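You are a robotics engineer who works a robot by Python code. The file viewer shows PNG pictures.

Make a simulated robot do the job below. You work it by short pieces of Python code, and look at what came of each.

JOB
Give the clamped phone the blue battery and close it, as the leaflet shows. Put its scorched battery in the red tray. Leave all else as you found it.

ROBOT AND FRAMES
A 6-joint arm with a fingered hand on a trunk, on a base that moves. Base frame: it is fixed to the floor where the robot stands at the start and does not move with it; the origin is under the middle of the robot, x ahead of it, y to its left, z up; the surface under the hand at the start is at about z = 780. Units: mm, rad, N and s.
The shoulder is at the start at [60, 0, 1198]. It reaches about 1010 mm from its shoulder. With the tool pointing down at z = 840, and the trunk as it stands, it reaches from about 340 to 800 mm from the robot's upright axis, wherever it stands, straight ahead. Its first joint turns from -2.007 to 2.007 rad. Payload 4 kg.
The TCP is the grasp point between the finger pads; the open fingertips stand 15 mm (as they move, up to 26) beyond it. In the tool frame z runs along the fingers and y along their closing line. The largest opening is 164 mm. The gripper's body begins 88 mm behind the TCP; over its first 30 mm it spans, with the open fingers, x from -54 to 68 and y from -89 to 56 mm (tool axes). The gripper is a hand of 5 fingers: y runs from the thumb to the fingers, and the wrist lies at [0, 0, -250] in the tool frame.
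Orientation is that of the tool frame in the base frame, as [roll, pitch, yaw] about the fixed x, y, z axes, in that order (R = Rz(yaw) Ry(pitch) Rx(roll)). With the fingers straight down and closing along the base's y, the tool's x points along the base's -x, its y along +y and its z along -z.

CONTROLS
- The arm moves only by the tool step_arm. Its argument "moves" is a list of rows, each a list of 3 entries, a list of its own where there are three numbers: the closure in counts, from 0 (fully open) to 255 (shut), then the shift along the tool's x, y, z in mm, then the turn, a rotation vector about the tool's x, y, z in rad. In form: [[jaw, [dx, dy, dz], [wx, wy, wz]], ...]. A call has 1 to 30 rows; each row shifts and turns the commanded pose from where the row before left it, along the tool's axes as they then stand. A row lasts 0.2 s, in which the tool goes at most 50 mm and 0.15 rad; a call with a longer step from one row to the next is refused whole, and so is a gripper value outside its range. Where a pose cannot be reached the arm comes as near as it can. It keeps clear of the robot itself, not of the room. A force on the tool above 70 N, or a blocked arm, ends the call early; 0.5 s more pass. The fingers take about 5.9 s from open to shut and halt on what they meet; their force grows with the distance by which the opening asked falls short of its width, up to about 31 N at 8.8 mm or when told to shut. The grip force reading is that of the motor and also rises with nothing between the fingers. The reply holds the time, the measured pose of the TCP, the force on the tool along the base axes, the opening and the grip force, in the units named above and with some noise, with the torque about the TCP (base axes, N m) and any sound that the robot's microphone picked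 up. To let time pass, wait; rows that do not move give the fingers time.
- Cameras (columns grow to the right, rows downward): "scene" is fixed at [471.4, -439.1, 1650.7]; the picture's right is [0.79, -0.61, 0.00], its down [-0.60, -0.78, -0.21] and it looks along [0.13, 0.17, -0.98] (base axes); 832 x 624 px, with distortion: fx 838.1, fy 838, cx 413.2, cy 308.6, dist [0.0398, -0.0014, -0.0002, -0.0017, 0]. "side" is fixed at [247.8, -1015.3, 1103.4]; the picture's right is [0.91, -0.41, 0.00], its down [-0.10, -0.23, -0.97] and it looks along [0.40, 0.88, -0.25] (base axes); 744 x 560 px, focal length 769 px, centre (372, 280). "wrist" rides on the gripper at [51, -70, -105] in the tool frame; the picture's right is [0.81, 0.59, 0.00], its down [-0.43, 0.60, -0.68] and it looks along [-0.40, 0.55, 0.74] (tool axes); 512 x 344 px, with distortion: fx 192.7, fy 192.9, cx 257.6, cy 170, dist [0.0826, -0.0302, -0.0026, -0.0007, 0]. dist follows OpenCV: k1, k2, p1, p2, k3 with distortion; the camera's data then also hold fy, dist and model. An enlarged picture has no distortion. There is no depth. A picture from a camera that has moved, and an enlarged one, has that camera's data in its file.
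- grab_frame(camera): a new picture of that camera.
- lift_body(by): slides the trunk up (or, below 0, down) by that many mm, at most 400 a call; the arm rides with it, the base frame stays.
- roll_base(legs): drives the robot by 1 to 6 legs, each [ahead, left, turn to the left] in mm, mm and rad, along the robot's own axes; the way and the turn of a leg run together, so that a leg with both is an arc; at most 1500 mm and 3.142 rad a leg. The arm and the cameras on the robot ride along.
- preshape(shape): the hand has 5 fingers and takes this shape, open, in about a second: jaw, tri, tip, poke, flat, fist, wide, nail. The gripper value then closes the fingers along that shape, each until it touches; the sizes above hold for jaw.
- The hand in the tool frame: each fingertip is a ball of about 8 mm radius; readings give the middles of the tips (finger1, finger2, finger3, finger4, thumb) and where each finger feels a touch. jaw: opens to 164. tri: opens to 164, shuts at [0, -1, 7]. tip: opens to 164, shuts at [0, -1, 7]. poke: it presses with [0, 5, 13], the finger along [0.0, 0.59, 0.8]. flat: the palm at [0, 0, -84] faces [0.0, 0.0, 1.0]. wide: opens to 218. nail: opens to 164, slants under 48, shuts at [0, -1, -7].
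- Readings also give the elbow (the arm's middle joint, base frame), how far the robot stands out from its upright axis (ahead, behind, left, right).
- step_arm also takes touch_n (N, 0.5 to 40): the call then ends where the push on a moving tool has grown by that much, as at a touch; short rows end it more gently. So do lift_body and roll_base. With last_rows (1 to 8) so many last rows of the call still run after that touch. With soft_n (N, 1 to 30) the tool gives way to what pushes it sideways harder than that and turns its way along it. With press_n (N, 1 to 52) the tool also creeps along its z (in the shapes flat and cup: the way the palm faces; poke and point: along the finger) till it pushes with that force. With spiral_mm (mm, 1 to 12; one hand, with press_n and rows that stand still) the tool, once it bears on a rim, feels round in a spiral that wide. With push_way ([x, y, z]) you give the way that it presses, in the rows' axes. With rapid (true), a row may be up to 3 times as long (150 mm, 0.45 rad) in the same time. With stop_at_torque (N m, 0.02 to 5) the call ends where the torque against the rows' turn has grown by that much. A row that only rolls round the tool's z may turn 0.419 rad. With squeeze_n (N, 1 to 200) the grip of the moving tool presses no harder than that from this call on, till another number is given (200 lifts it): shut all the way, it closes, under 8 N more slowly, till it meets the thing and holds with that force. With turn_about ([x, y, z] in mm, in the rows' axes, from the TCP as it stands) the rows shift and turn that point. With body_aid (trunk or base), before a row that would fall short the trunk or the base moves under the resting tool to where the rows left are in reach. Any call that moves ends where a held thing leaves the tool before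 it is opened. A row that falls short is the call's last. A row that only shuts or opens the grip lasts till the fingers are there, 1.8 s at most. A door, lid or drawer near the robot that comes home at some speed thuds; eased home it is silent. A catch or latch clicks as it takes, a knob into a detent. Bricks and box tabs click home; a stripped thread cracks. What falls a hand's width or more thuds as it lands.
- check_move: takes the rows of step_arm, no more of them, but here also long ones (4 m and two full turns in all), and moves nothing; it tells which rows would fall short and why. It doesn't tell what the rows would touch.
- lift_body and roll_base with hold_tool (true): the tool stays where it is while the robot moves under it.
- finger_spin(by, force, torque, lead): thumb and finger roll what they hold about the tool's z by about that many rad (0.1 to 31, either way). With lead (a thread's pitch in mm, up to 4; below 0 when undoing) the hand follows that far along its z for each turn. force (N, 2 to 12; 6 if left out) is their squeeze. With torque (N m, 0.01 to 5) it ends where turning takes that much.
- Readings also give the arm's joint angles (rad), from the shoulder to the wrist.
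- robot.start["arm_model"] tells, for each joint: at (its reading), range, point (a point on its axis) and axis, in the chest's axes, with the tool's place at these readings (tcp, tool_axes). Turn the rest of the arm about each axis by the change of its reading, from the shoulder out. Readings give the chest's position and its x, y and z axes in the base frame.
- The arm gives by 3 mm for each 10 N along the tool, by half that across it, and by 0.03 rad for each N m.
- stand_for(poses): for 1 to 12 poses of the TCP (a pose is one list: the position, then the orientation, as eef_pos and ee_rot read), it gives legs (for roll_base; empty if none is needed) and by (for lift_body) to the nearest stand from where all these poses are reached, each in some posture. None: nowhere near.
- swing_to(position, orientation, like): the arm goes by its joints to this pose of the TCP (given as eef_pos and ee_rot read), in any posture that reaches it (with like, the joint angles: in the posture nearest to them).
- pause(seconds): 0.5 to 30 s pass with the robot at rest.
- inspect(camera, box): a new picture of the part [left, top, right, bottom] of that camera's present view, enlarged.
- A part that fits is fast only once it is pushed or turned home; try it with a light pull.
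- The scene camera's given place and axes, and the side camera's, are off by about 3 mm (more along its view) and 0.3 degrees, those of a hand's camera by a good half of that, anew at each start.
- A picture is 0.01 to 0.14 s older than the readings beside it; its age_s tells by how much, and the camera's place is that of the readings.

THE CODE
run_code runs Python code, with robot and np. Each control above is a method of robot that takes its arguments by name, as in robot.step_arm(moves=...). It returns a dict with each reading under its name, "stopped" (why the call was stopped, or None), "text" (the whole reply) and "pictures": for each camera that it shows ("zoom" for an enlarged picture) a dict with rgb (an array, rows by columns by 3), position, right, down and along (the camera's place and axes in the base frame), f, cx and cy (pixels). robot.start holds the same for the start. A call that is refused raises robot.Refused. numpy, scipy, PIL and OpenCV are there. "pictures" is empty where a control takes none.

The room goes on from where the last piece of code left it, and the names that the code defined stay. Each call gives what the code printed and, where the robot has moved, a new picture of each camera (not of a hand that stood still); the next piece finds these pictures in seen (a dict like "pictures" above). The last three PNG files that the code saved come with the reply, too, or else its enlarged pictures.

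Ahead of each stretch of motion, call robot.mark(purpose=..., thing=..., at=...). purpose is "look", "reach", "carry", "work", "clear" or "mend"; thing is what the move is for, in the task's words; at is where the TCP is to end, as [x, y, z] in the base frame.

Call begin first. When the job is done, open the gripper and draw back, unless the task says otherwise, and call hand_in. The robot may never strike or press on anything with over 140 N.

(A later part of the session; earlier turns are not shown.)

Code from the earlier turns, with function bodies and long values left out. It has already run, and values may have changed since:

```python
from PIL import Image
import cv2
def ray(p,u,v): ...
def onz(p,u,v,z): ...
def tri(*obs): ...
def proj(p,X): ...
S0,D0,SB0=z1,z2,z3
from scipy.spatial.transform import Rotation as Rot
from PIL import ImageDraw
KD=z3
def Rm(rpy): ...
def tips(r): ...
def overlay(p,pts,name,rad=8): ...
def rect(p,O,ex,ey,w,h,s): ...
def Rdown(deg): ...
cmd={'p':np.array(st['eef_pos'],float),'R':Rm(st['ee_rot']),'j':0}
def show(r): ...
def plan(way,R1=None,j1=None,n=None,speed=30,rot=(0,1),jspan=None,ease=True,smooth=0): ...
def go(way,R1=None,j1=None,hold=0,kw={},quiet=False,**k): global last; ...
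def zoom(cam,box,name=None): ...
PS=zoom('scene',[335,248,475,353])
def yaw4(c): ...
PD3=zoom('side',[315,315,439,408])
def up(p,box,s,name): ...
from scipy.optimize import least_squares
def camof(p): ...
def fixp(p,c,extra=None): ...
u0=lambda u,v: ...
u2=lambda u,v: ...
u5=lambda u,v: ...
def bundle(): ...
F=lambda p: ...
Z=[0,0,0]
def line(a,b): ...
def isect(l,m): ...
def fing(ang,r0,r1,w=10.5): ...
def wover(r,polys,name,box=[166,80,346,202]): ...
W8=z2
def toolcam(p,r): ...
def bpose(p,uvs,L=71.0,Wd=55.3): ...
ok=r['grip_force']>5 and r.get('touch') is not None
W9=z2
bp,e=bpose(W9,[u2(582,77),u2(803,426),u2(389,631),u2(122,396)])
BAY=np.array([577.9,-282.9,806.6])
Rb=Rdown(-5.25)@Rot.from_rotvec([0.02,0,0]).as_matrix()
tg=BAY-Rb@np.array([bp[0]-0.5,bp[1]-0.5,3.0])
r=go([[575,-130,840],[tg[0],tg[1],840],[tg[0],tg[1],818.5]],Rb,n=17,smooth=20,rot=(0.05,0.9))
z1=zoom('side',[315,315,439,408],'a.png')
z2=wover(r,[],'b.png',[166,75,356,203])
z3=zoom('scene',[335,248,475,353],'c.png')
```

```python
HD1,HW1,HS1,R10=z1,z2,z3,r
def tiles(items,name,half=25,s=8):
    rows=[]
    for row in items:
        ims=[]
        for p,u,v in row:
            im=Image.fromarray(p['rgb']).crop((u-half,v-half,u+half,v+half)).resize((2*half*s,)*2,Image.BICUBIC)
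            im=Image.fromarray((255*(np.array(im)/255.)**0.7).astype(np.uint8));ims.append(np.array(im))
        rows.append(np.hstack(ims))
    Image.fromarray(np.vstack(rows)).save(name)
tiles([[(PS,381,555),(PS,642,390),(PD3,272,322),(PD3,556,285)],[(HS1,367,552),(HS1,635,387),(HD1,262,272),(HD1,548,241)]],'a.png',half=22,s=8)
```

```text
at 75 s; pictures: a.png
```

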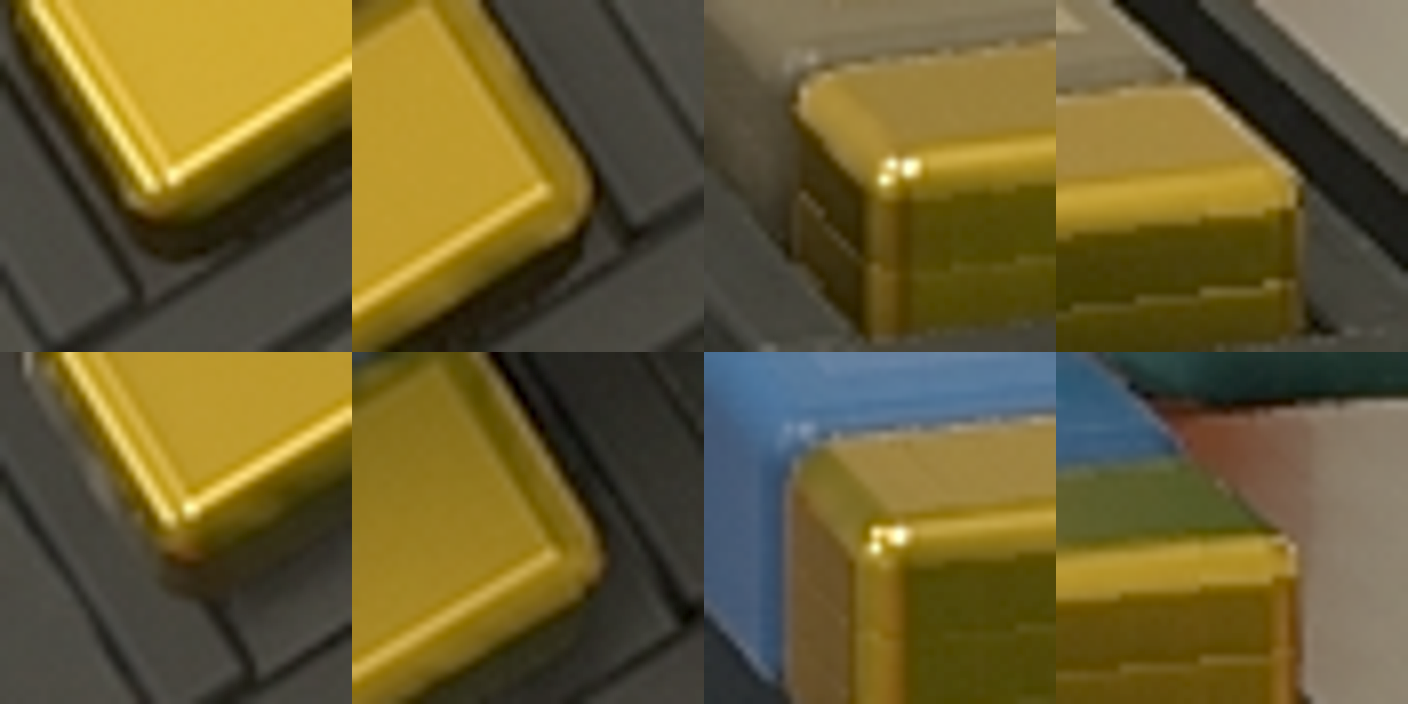

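```python
def tp(p,u,v,x,y,half=22,s=8):
    w=2*half*s;return (F(p),u-half+((x%w)+.5)/s-.5,v-half+((y%w)+.5)/s-.5)
oL=tri(tp(PS,381,555,170,178),tp(PD3,272,322,910,167));oR=tri(tp(PS,642,390,547,189),tp(PD3,556,285,1283,175))
nL=tri(tp(HS1,367,552,190,510),tp(HD1,262,272,899,536));nR=tri(tp(HS1,635,387,556,552),tp(HD1,548,241,1279,541))
print(oL,oR,nL,nR,sep='\n')
print(oL[0]-nL[0],oR[0]-nR[0])
R0=Rdown(-5.25)
print('old gold mid rel bay',R0.T@((oL[0]+oR[0])/2-BAY),'new',R0.T@((nL[0]+nR[0])/2-BAY))
def bpose6(p,uvs,L=71.0,Wd=55.3):
    q=toolcam(p,None);M=np.array([[L/2,-Wd/2,0],[L/2,Wd/2,0],[-L/2,Wd/2,0],[-L/2,-Wd/2,0]])
    def res(x):
        X=M@Rot.from_rotvec(x[3:]).as_matrix().T+x[:3]
        return np.concatenate([proj(q,a)-uv for a,uv in zip(X,uvs)])
    s=least_squares(res,[0,-4,6,0,0,0]);return s.x*[1,1,1,57.3,57.3,57.3],s.fun
print(bpose6(W8,[u2(592,88),u2(807,414),u2(403,620),u2(145,393)]))
print(bpose6(HW1,[u2(585,85),u2(799,426),u2(388,632),u2(121,405)]))
print(touch:=r['touch'])
```

```text
(array([ 547.89, -315.13,  806.47]), [0.0, 0.0])
(array([ 601.58, -320.11,  806.58]), [0.2, 0.2])
(array([ 546.06, -314.51,  815.49]), [0.0, 0.0])
(array([ 599.62, -320.46,  815.04]), [0.2, 0.2])
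[ 1.83 -0.62 -9.02] [ 1.96  0.35 -8.47]
old gold mid rel bay [-34.86   0.03   0.08] new [-34.9   -1.87  -8.67]
(array([-0.4 , -3.23,  8.56, -0.22, -0.33,  0.45]), array([ 0.17, -1.09, -0.61,  1.05,  0.05, -0.8 ,  0.35,  0.98]))
(array([-0.85, -5.38,  4.57,  0.15, -1.36,  1.13]), array([-0.14,  0.46,  0.45, -0.5 , -0.35,  0.29,  0.03, -0.32]))
[None, [23.0, 22.7, 5.8], [-22.8, 22.2, 4.2], None, [-4.2, -33.2, 5.2]]
at 75 s; pictures: none, as the robot has not moved
```

```python
Rb=Rdown(-5.25+0.9)@Rot.from_rotvec([0.011,0.010,0]).as_matrix()
r=go([cmd['p']+R0@np.array([0.1,1.25,3.4])],Rb,n=4)
HD2=zoom('side',[315,315,439,408],'b.png');HS2=zoom('scene',[335,248,475,353]);HW2=wover(r,[],'c.png',[166,75,356,203])
def track(p0,u,v,p1,du=0,dv=0,h=12,srch=30):
    def g(p):
        a=p['rgb'].astype(np.float32);return np.clip(a[...,0]-a[...,2],0,None)
    u,v=int(round(u)),int(round(v));T=g(p0)[v-h:v+h+1,u-h:u+h+1]
    x0,y0=u+du-h-srch,v+dv-h-srch;I=g(p1)[y0:y0+2*(h+srch)+1,x0:x0+2*(h+srch)+1]
    m=cv2.matchTemplate(I,T,cv2.TM_CCOEFF_NORMED);y,x=np.unravel_index(m.argmax(),m.shape)
    sx=(m[y,x-1]-m[y,x+1])/(2*(m[y,x-1]-2*m[y,x]+m[y,x+1]));sy=(m[y-1,x]-m[y+1,x])/(2*(m[y-1,x]-2*m[y,x]+m[y+1,x]))
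    return x0+h+x+sx-u,y0+h+y+sy-v,m.max()
REF=[(tp(HS1,367,552,190,510),tp(HD1,262,272,899,536)),(tp(HS1,635,387,556,552),tp(HD1,548,241,1279,541))]
def gold(S,D,dv):
    out=[];uvs=[]
    for (a,b) in REF:
        ta=track(HS1,a[1],a[2],S);tb=track(HD1,b[1],b[2],D,dv=dv)
        X,e=tri((F(S),a[1]+ta[0],a[2]+ta[1]),(F(D),b[1]+tb[0],b[2]+tb[1]));print(np.array(ta),np.array(tb),X,e);out.append(X)
    print('to old (long,cross,down): L',R0.T@(oL[0]-out[0]),'R',R0.T@(oR[0]-out[1]))
    return out
g2=gold(HS2,HD2,18)
```

```text
t: 76.0
eef_pos: [583.3, -284.5, 815.7]
ee_rot: [-3.132, -0.005, 1.492]
ft_force: [-0.3, -0.5, -0.9]
torque: [0.02, 0.0, 0.01]
gripper_width: 54.9
grip_force: 10.2
shape: nail
fingertips: [[96.5, -31.4, 2.1], [21.6, 28.1, -2.5], [-20.8, 27.8, -3.5], [-94.7, -31.2, 2.8], [0.1, -35.8, -3.0]]
touch: [-, [23.0, 22.0, 4.4], [-21.8, 22.6, 3.9], -, [-3.1, -33.7, 5.8]]
joint angles: [0.497, 0.986, 0.0, 1.487, 0.005, 0.677, -0.424]
elbow: [335.8, -155.8, 1361.4]
joints allow a turn about the tool's z of: [3.316, -2.443]
trunk travel left (down, up): [-726.0, 264.0]
robot x, y, heading: [-1.4, 0.7, 0.003]
stands out: [660.0, 308.0, 308.0, 389.0]
chest position: [1.6, -1.8, 1197.0]
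chest axes: [[1.0, 0.0, -0.0019], [0.0, 1.0, 0.0004], [0.0019, -0.0004, 1.0]]
cmd [ 586.08 -282.84  815.1 ]
[14.18  4.32  1.  ] [12.97 21.    0.98] [ 547.86 -316.02  811.82] [0.0, 0.0]
[10.68 -0.26  1.  ] [11.2  13.64  0.98] [ 601.53 -321.16  812.4 ] [0.2, 0.2]
to old (long,cross,down): L [ 0.89 -0.05  5.35] R [ 1.06 -0.04  5.83]
at 76 s; pictures: scene, wrist, side, b.png, c.png
```

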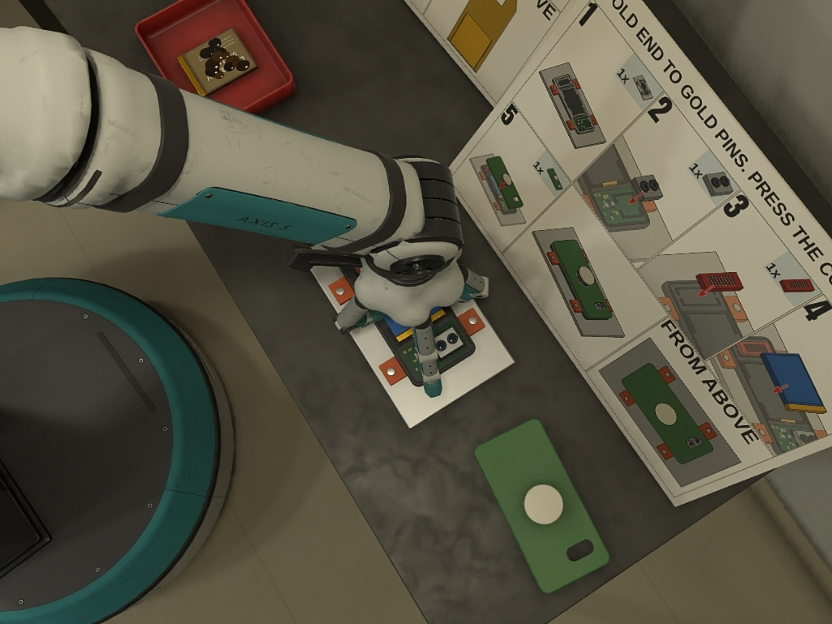

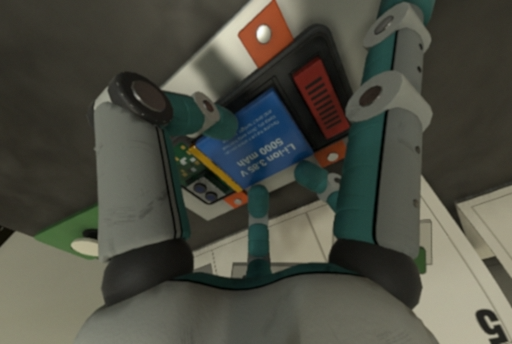

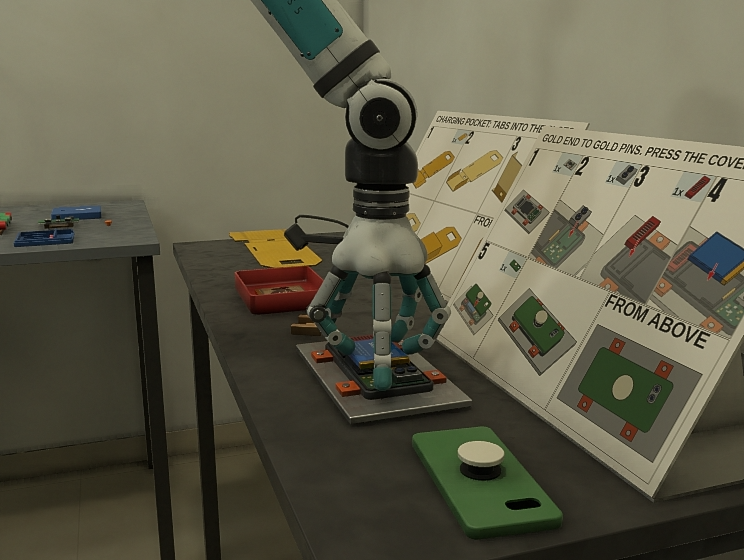

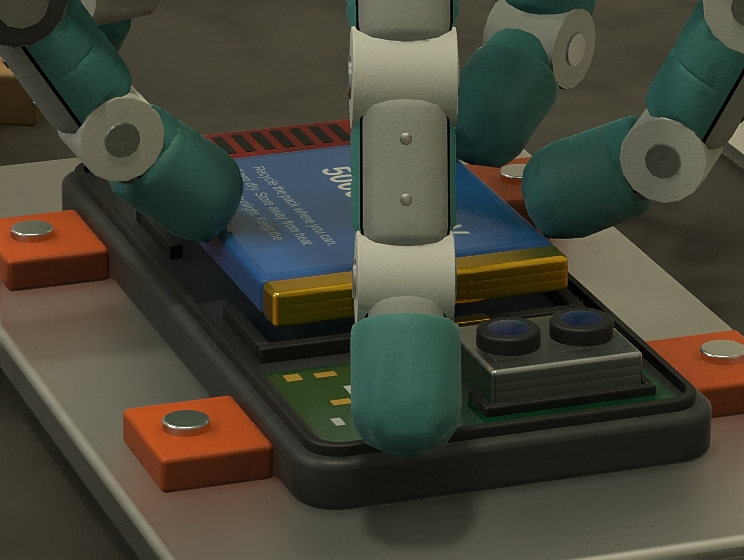

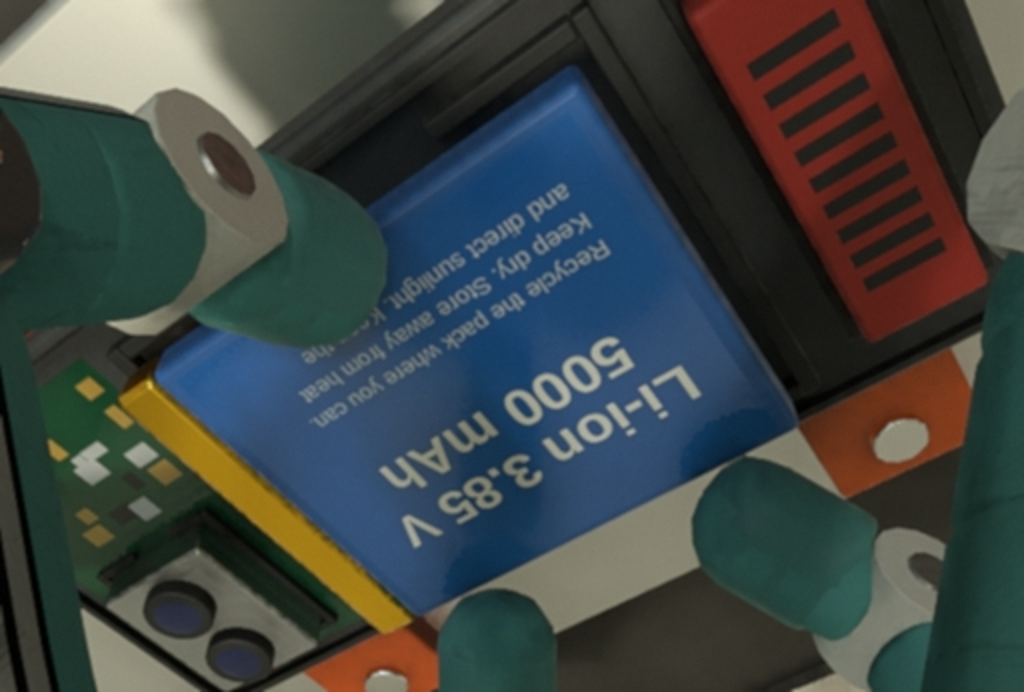

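```python
Rb=Rdown(-5.25+1.0)@Rot.from_rotvec([0.015,0.010,0]).as_matrix()
r=go([cmd['p']+R0@np.array([1.2,-0.1,1.3])],Rb,n=3,quiet=True);print(r['eef_pos'],r['ft_force'])
HD2=zoom('side',[315,315,439,408],'b.png');HS2=zoom('scene',[335,248,475,353],'a.png')
g2=gold(HS2,HD2,25)
```

```text
[586.1, -281.9, 814.6] [0.1, -0.1, -0.4]
[11.23 -5.48  0.99] [13.03 25.66  0.95] [ 548.66 -314.13  810.16] [0.0, 0.0]
[  5.68 -11.24   1.  ] [ 9.63 19.22  0.97] [ 602.37 -318.86  810.42] [0.2, 0.2]
to old (long,cross,down): L [-1.07 -0.68  3.69] R [-1.32 -0.67  3.85]
at 77 s; pictures: scene, wrist, side, b.png, a.png
```

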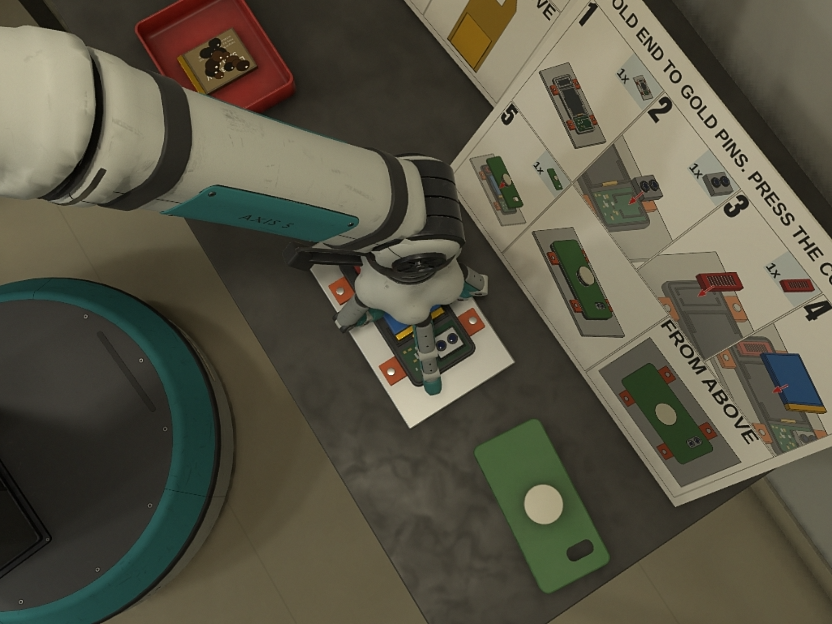

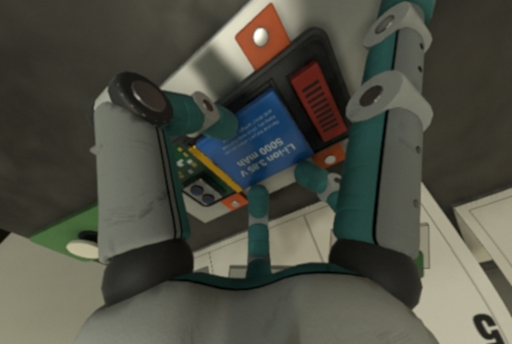

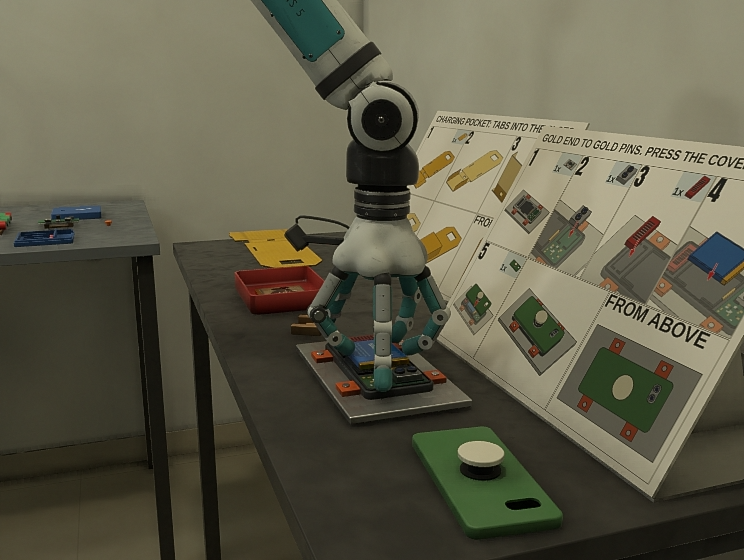

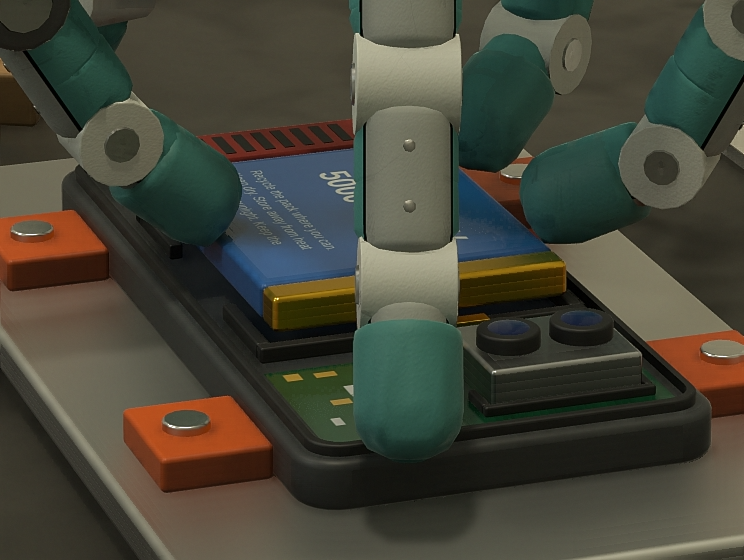

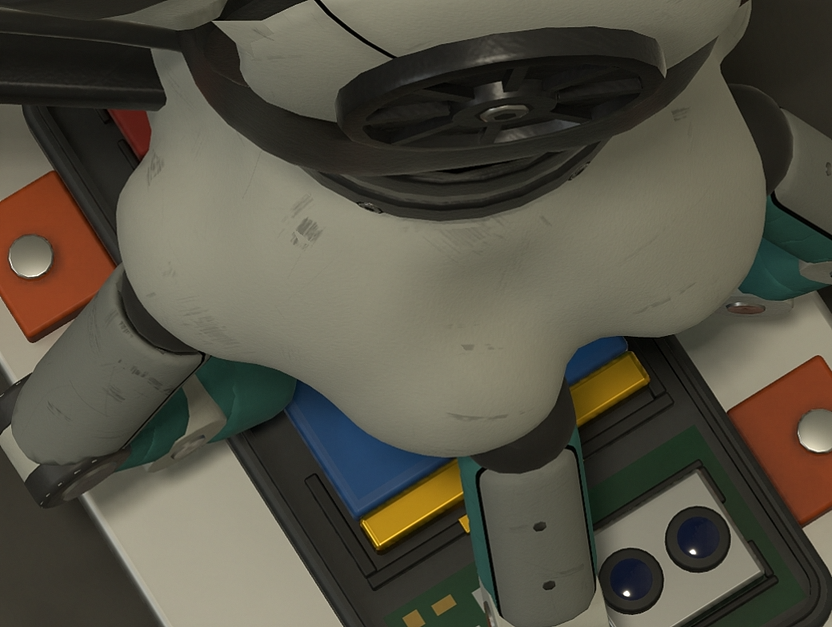

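```python
p1=cmd['p']+R0@np.array([-0.85,-0.6,0.1])
rows,p,R,j=plan([p1],n=1);rows+=[[j,Z,Z]]+[[j,list(map(float,R.T@np.array([0,0,-0.8]))),Z]]*7
r=robot.step_arm(moves=rows,touch_n=2);show(r);cmd['p']=np.array(r['eef_pos'],float)
HD2=zoom('side',[315,315,439,408],'b.png');HS2=zoom('scene',[335,248,475,353],'a.png');HW2=wover(r,[],'c.png',[166,75,356,203])
g2=gold(HS2,HD2,38)
```

```text
t: 79.1
eef_pos: [583.7, -281.7, 810.3]
ee_rot: [-3.126, -0.009, 1.496]
ft_force: [-0.8, -1.1, -0.6]
torque: [-0.02, -0.04, -0.03]
gripper_width: 54.8
grip_force: 9.7
shape: nail
fingertips: [[98.2, -32.7, 1.7], [21.1, 28.2, -3.1], [-21.0, 28.3, -3.4], [-94.7, -31.2, 2.8], [-0.3, -35.5, -4.5]]
touch: [-, [22.6, 22.4, 5.3], [-21.8, 21.7, 4.1], -, [-3.6, -34.3, 5.5]]
joint angles: [0.496, 1.0, 0.0, 1.477, 0.007, 0.681, -0.428]
elbow: [340.5, -148.2, 1355.4]
joints allow a turn about the tool's z of: [3.316, -2.443]
trunk travel left (down, up): [-726.0, 264.0]
robot x, y, heading: [-1.4, 0.7, 0.003]
stands out: [660.0, 308.0, 308.0, 387.0]
chest position: [1.4, -1.8, 1197.0]
chest axes: [[1.0, 0.0, -0.0018], [0.0, 1.0, 0.0004], [0.0018, -0.0004, 1.0]]
stopped in row 9: the force on the tool changed by as much as was asked; the commanded pose now lies on the row's line, as far along as the tool got
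[12.94  2.77  1.  ] [13.05 46.99  0.92] [ 548.34 -314.89  806.48] [0.0, 0.0]
[ 6.65 -1.68  0.99] [ 9.95 40.63  0.93] [ 602.04 -319.75  806.69] [0.2, 0.2]
to old (long,cross,down): L [-0.28 -0.43  0.01] R [-0.4  -0.42  0.11]
at 79 s; pictures: scene, wrist, side, b.png, a.png, c.png
```

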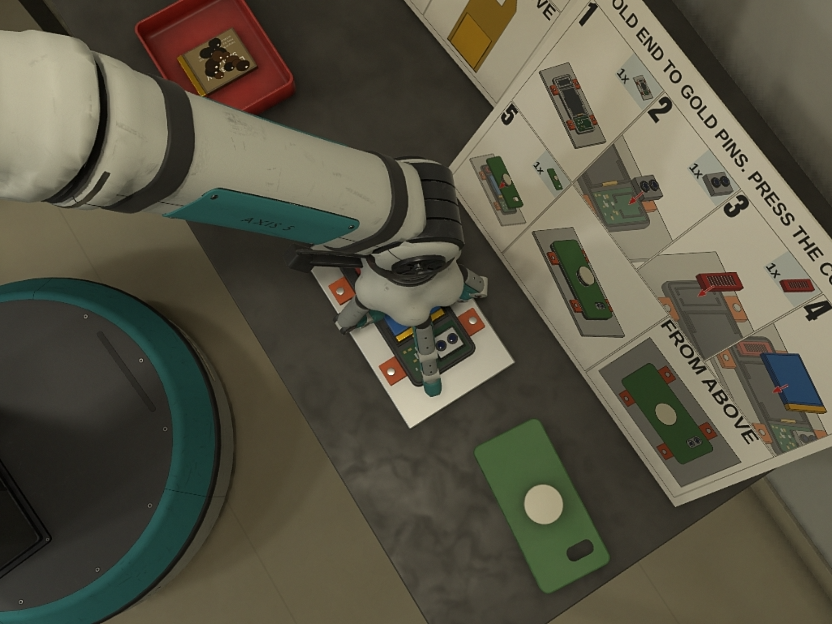

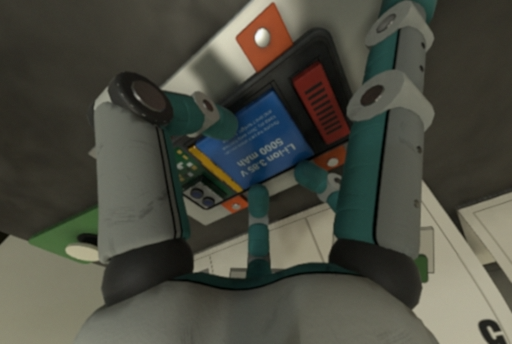

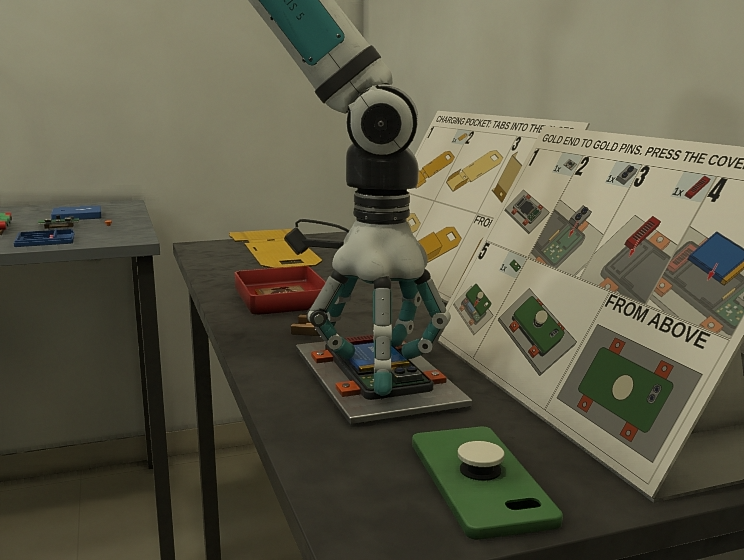

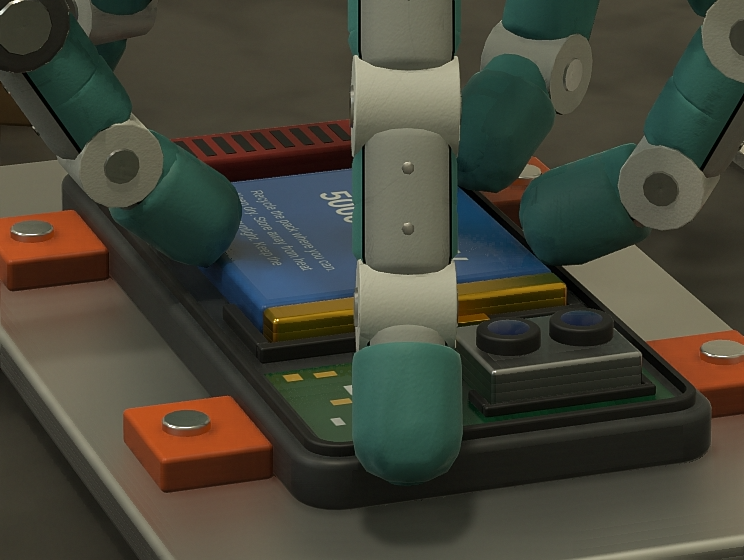

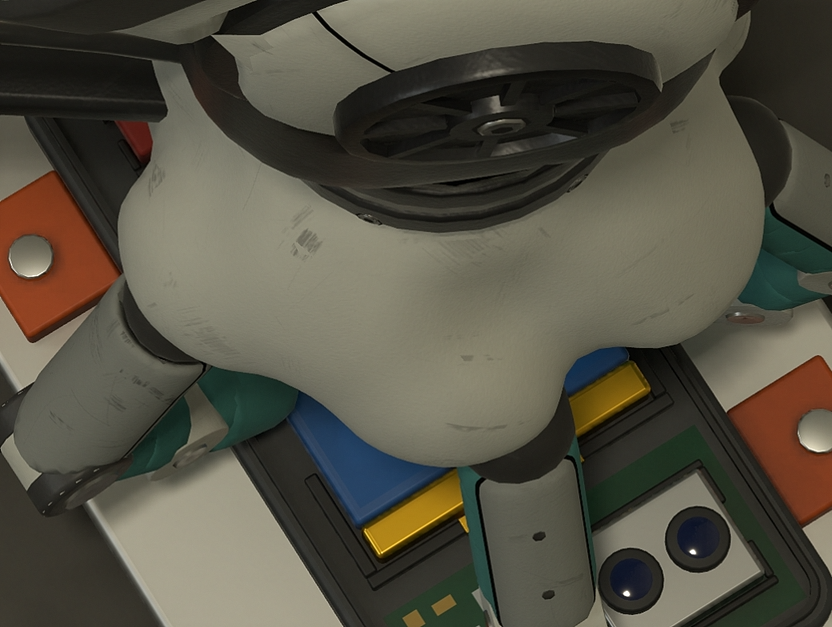

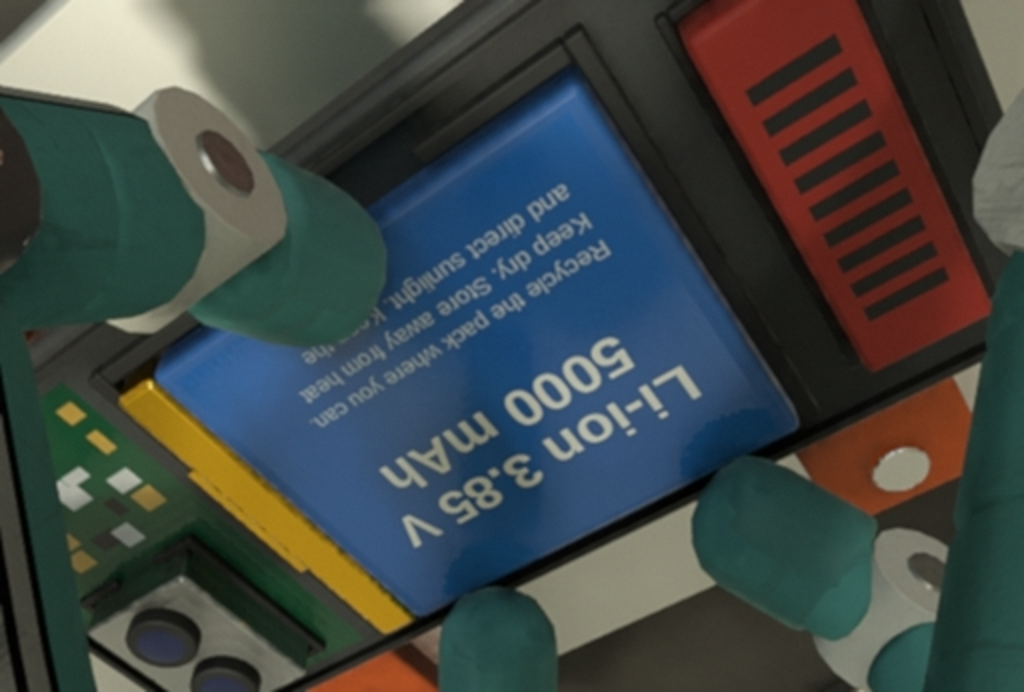

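```python
robot.mark(purpose='work',thing='blue battery',at=[584,-282,809])
r=robot.step_arm(moves=[[175,Z,Z]]*5,press_n=6);show(r);cmd['p']=np.array(r['eef_pos'],float)
HD2=zoom('side',[315,315,439,408],'b.png');HS2=zoom('scene',[335,248,475,353])
g2=gold(HS2,HD2,40)
CS1=zoom('scene',[420,405,680,600],'a.png');CD1=zoom('side',[400,410,580,545])
```

```text
t: 80.2
eef_pos: [584.0, -282.8, 809.9]
ee_rot: [-3.126, -0.009, 1.496]
ft_force: [0.1, -0.4, 5.3]
mean force: [-1.34, 0.66, 4.17]
torque: [-0.01, 0.03, -0.04]
gripper_width: 55.0
grip_force: 10.0
shape: nail
fingertips: [[98.2, -32.7, 1.7], [21.1, 28.2, -3.1], [-21.0, 28.3, -3.4], [-94.7, -31.2, 2.8], [-0.3, -35.5, -4.5]]
touch: [-, [22.7, 22.2, 5.4], [-22.2, 22.0, 4.1], -, [-2.7, -34.1, 5.1]]
joint angles: [0.496, 1.002, 0.0, 1.473, 0.005, 0.682, -0.428]
elbow: [340.4, -153.1, 1357.4]
joints allow a turn about the tool's z of: [3.316, -2.443]
trunk travel left (down, up): [-726.0, 264.0]
robot x, y, heading: [-1.4, 0.7, 0.003]
stands out: [660.0, 308.0, 308.0, 388.0]
chest position: [1.6, -0.2, 1198.0]
chest axes: [[1.0, 0.0, -0.0014], [0.0, 1.0, 0.0002], [0.0014, -0.0002, 1.0]]
[14.59  5.43  0.99] [14.31 47.95  0.88] [ 548.31 -315.45  806.5 ] [0.0, 0.0]
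[8.19 0.99 1.  ] [10.9  41.77  0.93] [ 601.97 -320.28  806.67] [0.2, 0.2]
to old (long,cross,down): L [ 0.28 -0.45  0.03] R [ 0.14 -0.4   0.09]
at 80 s; pictures: scene, wrist, side, b.png, a.png
```

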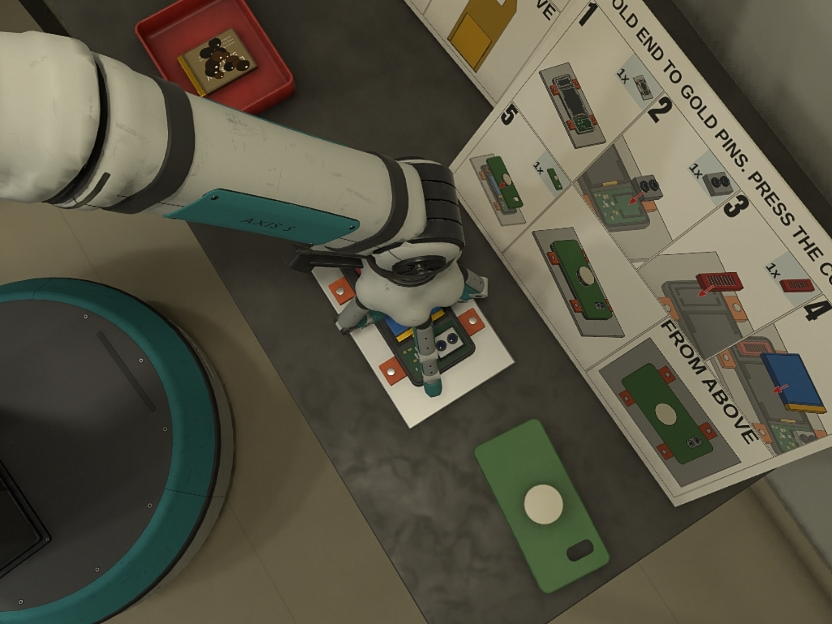

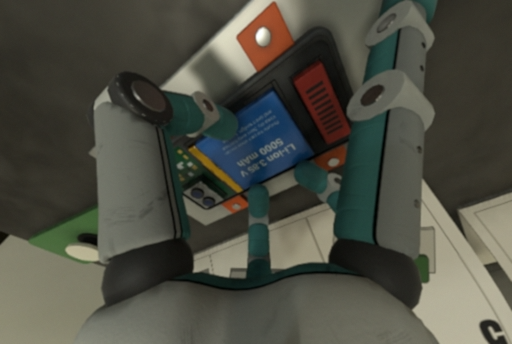

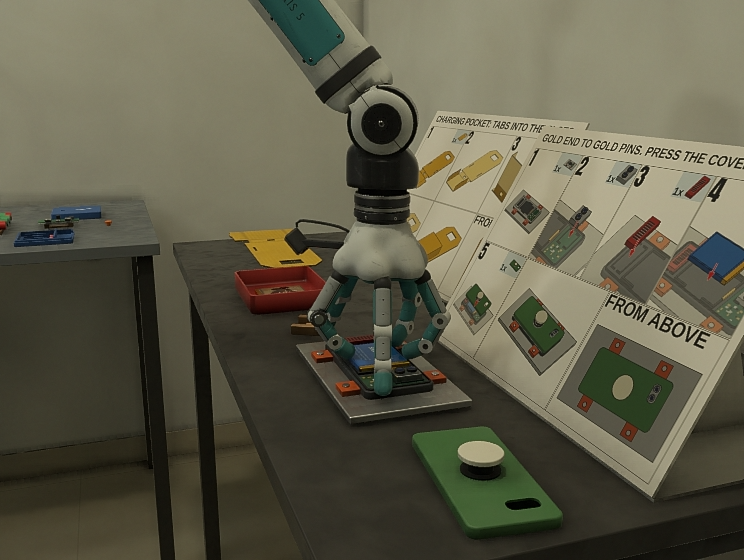

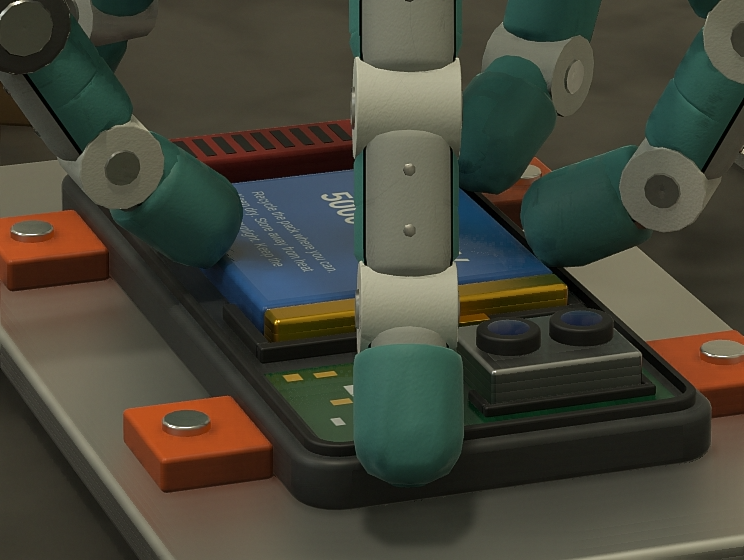

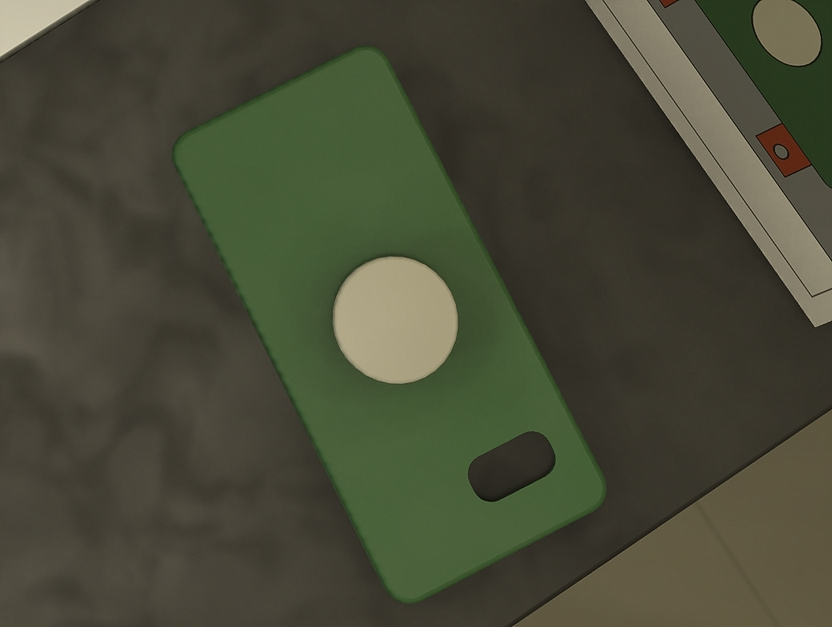

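```python
robot.mark(purpose='clear',thing='blue battery',at=[575,-330,865])
r=go([cmd['p']+[0,0,1.3]],j1=168,n=1,quiet=True)
r=go([cmd['p']],j1=161,n=1,quiet=True);print(r['grip_force'],r['ft_force'],r.get('touch'))
r=go([cmd['p']+[0,0,45],[575,-330,866]],Rdown(-6),j1=150,n=9,smooth=20,quiet=True)
r=robot.preshape(shape='jaw');show(r);cmd['j']=0
z=zoom('side',[315,315,439,408],'a.png')
def gmask(p):
    a=p['rgb'].astype(np.float32)+1;R_,G_,B_=a[...,0],a[...,1],a[...,2]
    return ((G_>1.18*R_)&(G_>1.45*B_)).astype(np.uint8)
Image.fromarray(np.vstack([np.hstack([gmask(S0)[:560],gmask(KD)]),np.hstack([gmask(CS1)[50:610],gmask(CD1)])])*255).save('b.png')
```

```text
0.1 [-0.9, 0.0, 2.5] [None, [24.4, 24.9, 8.8], [-21.2, 27.6, 8.2], None, None]
t: 85.5
eef_pos: [575.4, -331.6, 862.8]
ee_rot: [3.141, -0.003, 1.472]
ft_force: [0.2, 0.4, 0.0]
torque: [0.0, 0.03, 0.03]
gripper_width: 156.4
grip_force: 0.1
shape: jaw
fingertips: [[86.1, -29.0, 7.0], [52.0, 71.4, 6.4], [-52.1, 72.0, 6.9], [-87.1, -28.2, 5.8], [0.4, -88.7, 7.6]]
joint angles: [0.572, 0.92, 0.0, 1.461, 0.005, 0.761, -0.476]
elbow: [316.3, -167.1, 1380.5]
trunk travel left (down, up): [-726.0, 264.0]
robot x, y, heading: [-1.4, 0.7, 0.003]
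stands out: [664.0, 308.0, 308.0, 426.0]
chest position: [2.1, -0.6, 1197.9]
chest axes: [[1.0, 0.0, -0.0017], [0.0, 1.0, 0.0005], [0.0017, -0.0005, 1.0]]
at 86 s; pictures: scene, wrist, side, a.png, b.png
```

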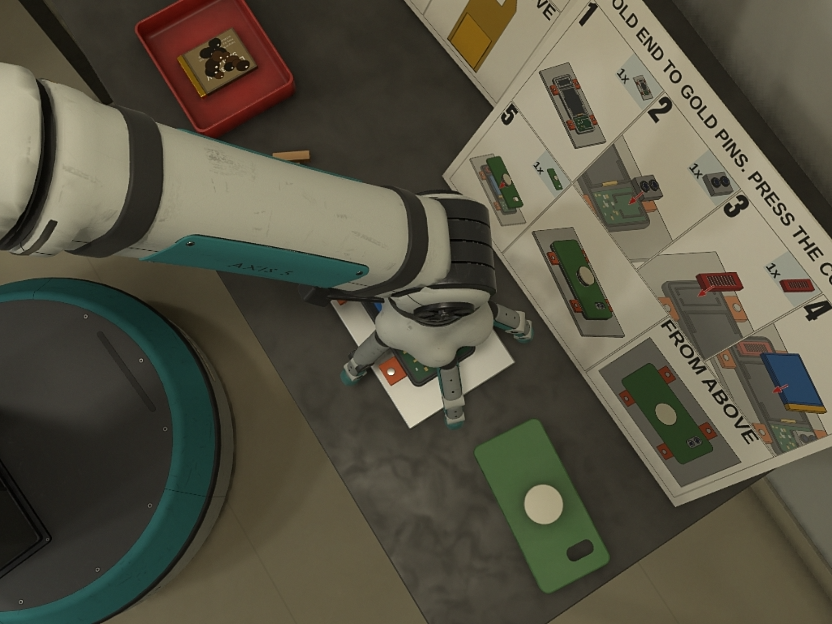

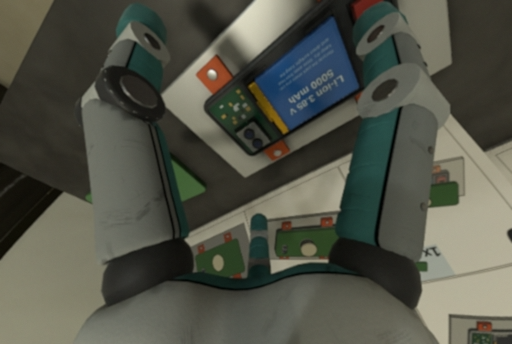

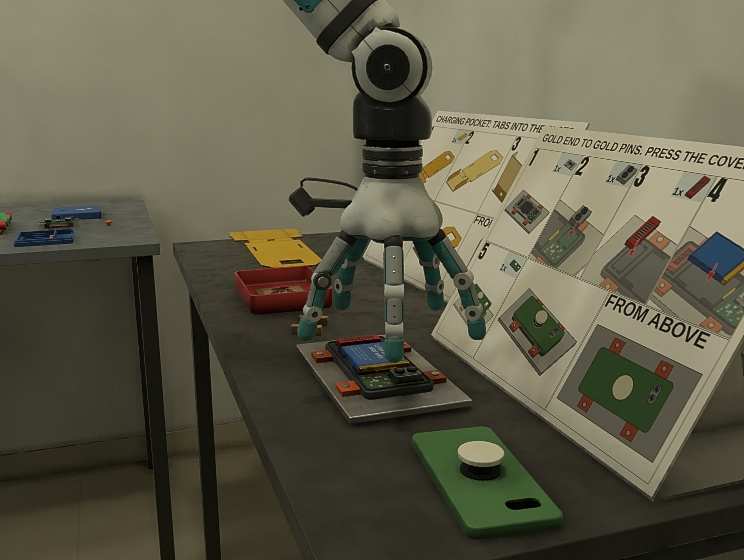

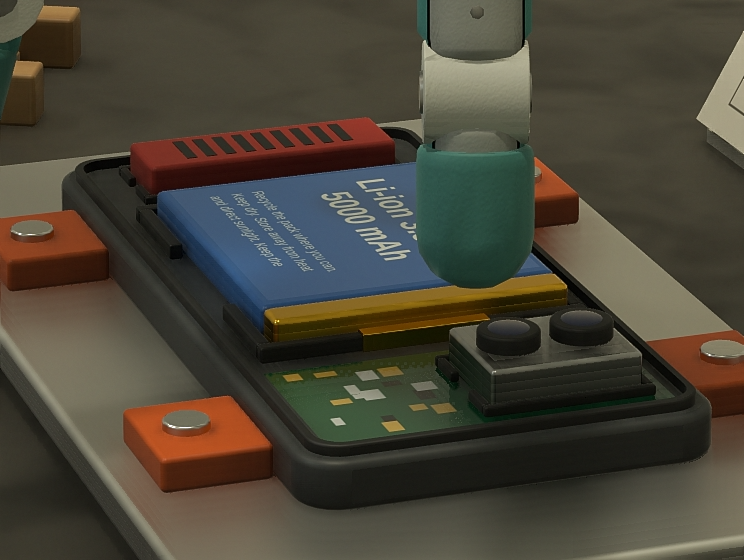

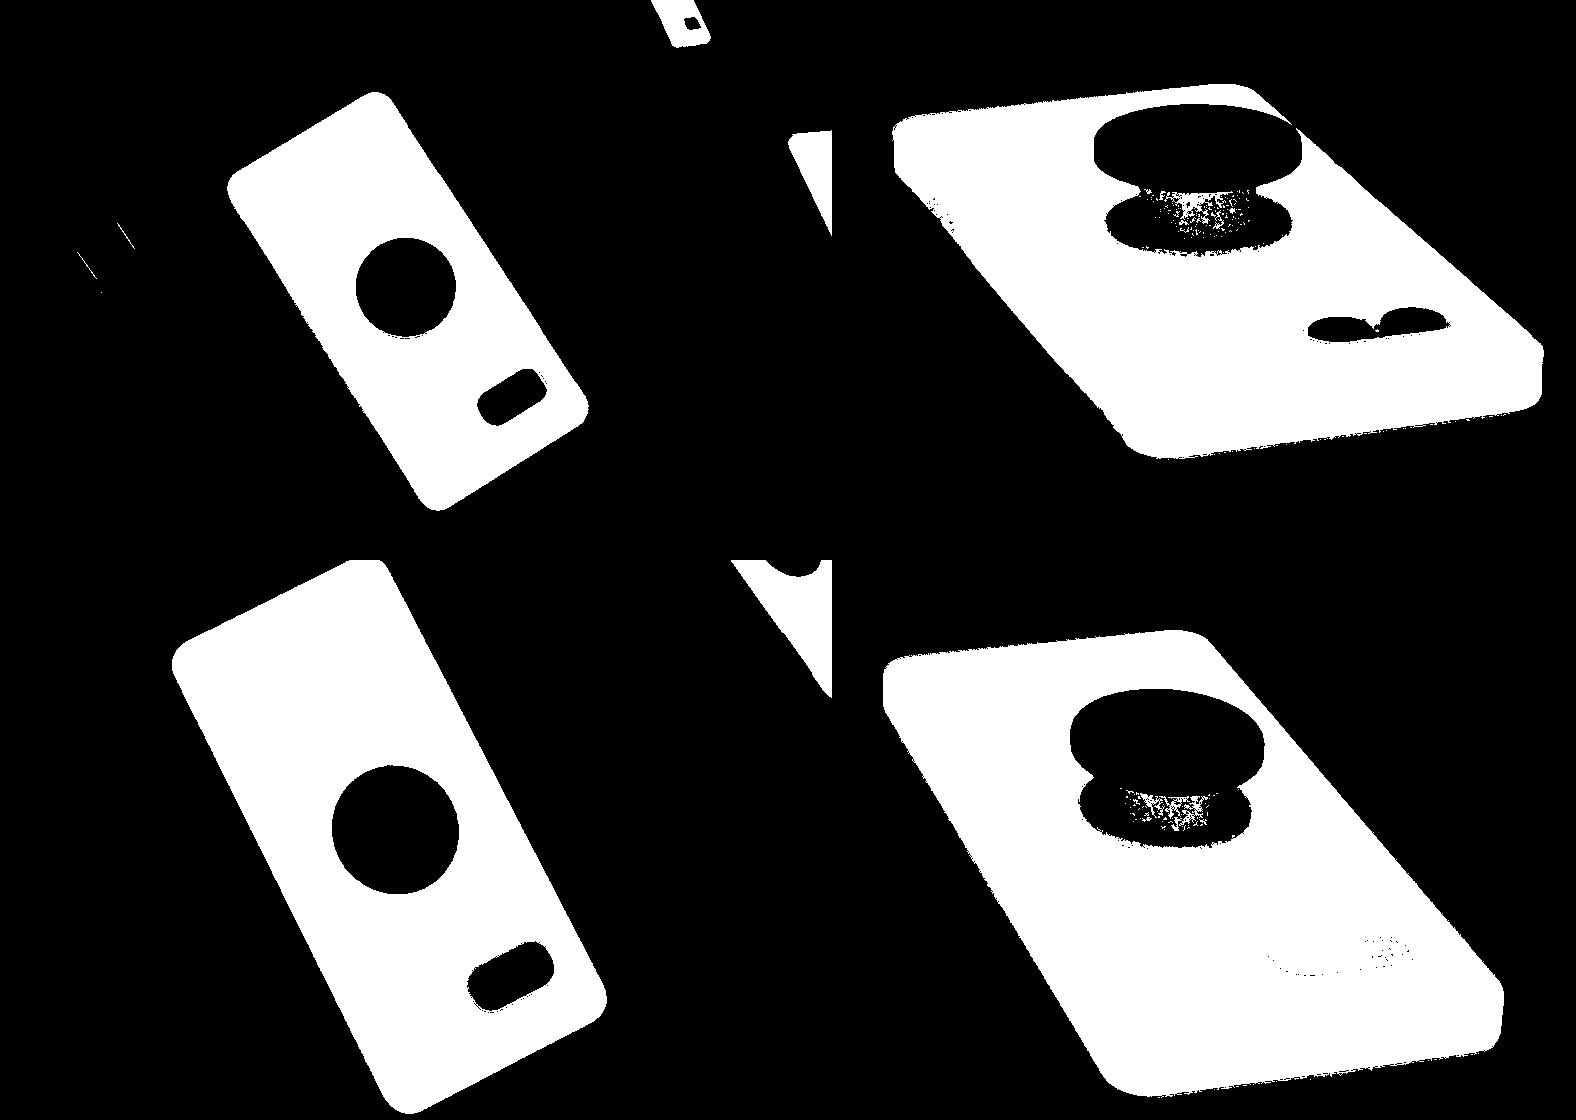

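```python
from scipy.spatial import ConvexHull
def cmodel(d):
    L,Wd,H,rc,rf=d;pts=[]
    for k,(sx,sy) in enumerate([(1,1),(-1,1),(-1,-1),(1,-1)]):
        for a in np.linspace(k*np.pi/2,(k+1)*np.pi/2,7):
            for (dr,z) in [(0,-H)]+[(rf*(1-np.cos(t)),-rf*(1-np.sin(t))) for t in np.linspace(0,np.pi/2,4)]:
                pts.append([sx*(Wd/2-rc)+(rc-dr)*np.cos(a),sy*(L/2-rc)+(rc-dr)*np.sin(a),z])
    return np.array(pts)
def cR(x): return Rot.from_euler('xyz',x[3:6],degrees=True).as_matrix()
def chull(q,x,d):
    uv=proj(q,cmodel(d)@cR(x).T+x[:3]).T;return ConvexHull(uv),uv
def cpts(p):
    m=cv2.morphologyEx(cv2.medianBlur(gmask(p),3),cv2.MORPH_OPEN,np.ones((3,3),np.uint8))
    cs_,_=cv2.findContours(m,cv2.RETR_EXTERNAL,cv2.CHAIN_APPROX_NONE)
    c=np.vstack([c[:,0] for c in cs_ if cv2.contourArea(c)>300]).astype(float)[::2];h,w=m.shape
    return c[(c[:,0]>1)&(c[:,1]>1)&(c[:,0]<w-2)&(c[:,1]<h-2)]
def cdist(q,c,x,d):
    h,_=chull(q,x,d);return ((c@h.equations[:,:2].T+h.equations[:,2]).max(1)+0.3)*((x[:3]-q['position'])@q['along'])/q['f']
def cfit(ps,x0,d,name=None,fitd=False,flat=False,gates=(8,3,1.2,0.7)):
    qs=[F(p) for p in ps];cs_=[cpts(p) for p in ps];x=np.r_[x0,d].astype(float)
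    for g in gates:
        sel=[c[abs(cdist(q,c,x[:6],x[6:]))<g] for q,c in zip(qs,cs_)]
        idx=[0,1,2,5]+([] if flat else [3,4])+([6,7,8,9,10] if fitd else [])
        def res(y):
            z=x.copy();z[idx]=y;return np.concatenate([cdist(q,c,z[:6],z[6:]) for q,c in zip(qs,sel) if len(c)])
        s=least_squares(res,x[idx],loss='cauchy',f_scale=g/4,diff_step=None,x_scale=1.0);x[idx]=s.x
    if name:
        ims=[]
        for p,q,c in zip(ps,qs,sel):
            im=Image.fromarray(p['rgb']);dr=ImageDraw.Draw(im);h,uv=chull(q,x[:6],x[6:]);dr.polygon([tuple(v) for v in uv[h.vertices]],outline=(255,0,0))
            a=np.zeros((627,im.width,3),np.uint8);a[:im.height]=np.array(im);ims.append(a)
        Image.fromarray(np.hstack(ims)).save(name)
    print('fit',x,'rms %.2f'%np.sqrt(np.mean(s.fun**2)),[len(c) for c in sel]);return x[:6],x[6:]
X0c,DIM=cfit([S0,KD],[577.2,-289,811.5,0,0,-5.2],[156,76,10.9,8,2],'a.png',fitd=True,flat=True)
X0f,_=cfit([S0,KD],X0c,DIM)
X1c,_=cfit([CS1,CD1],[562.4,-529.4,790.9,0,0,-10],DIM,'b.png')
```

```text
fit [ 577.28 -288.54  810.91    0.      0.     -5.16  156.91   75.03   10.1     7.53    1.71] rms 0.21 [485, 695]
fit [ 577.32 -288.56  810.93    0.03    0.14   -5.14  156.91   75.03   10.1     7.53    1.71] rms 0.21 [485, 705]
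fit [ 562.55 -529.14  790.57   -0.01    0.13  -11.41  156.91   75.03   10.1     7.53    1.71] rms 0.26 [662, 766]
at 86 s; pictures: a.png, b.png
```

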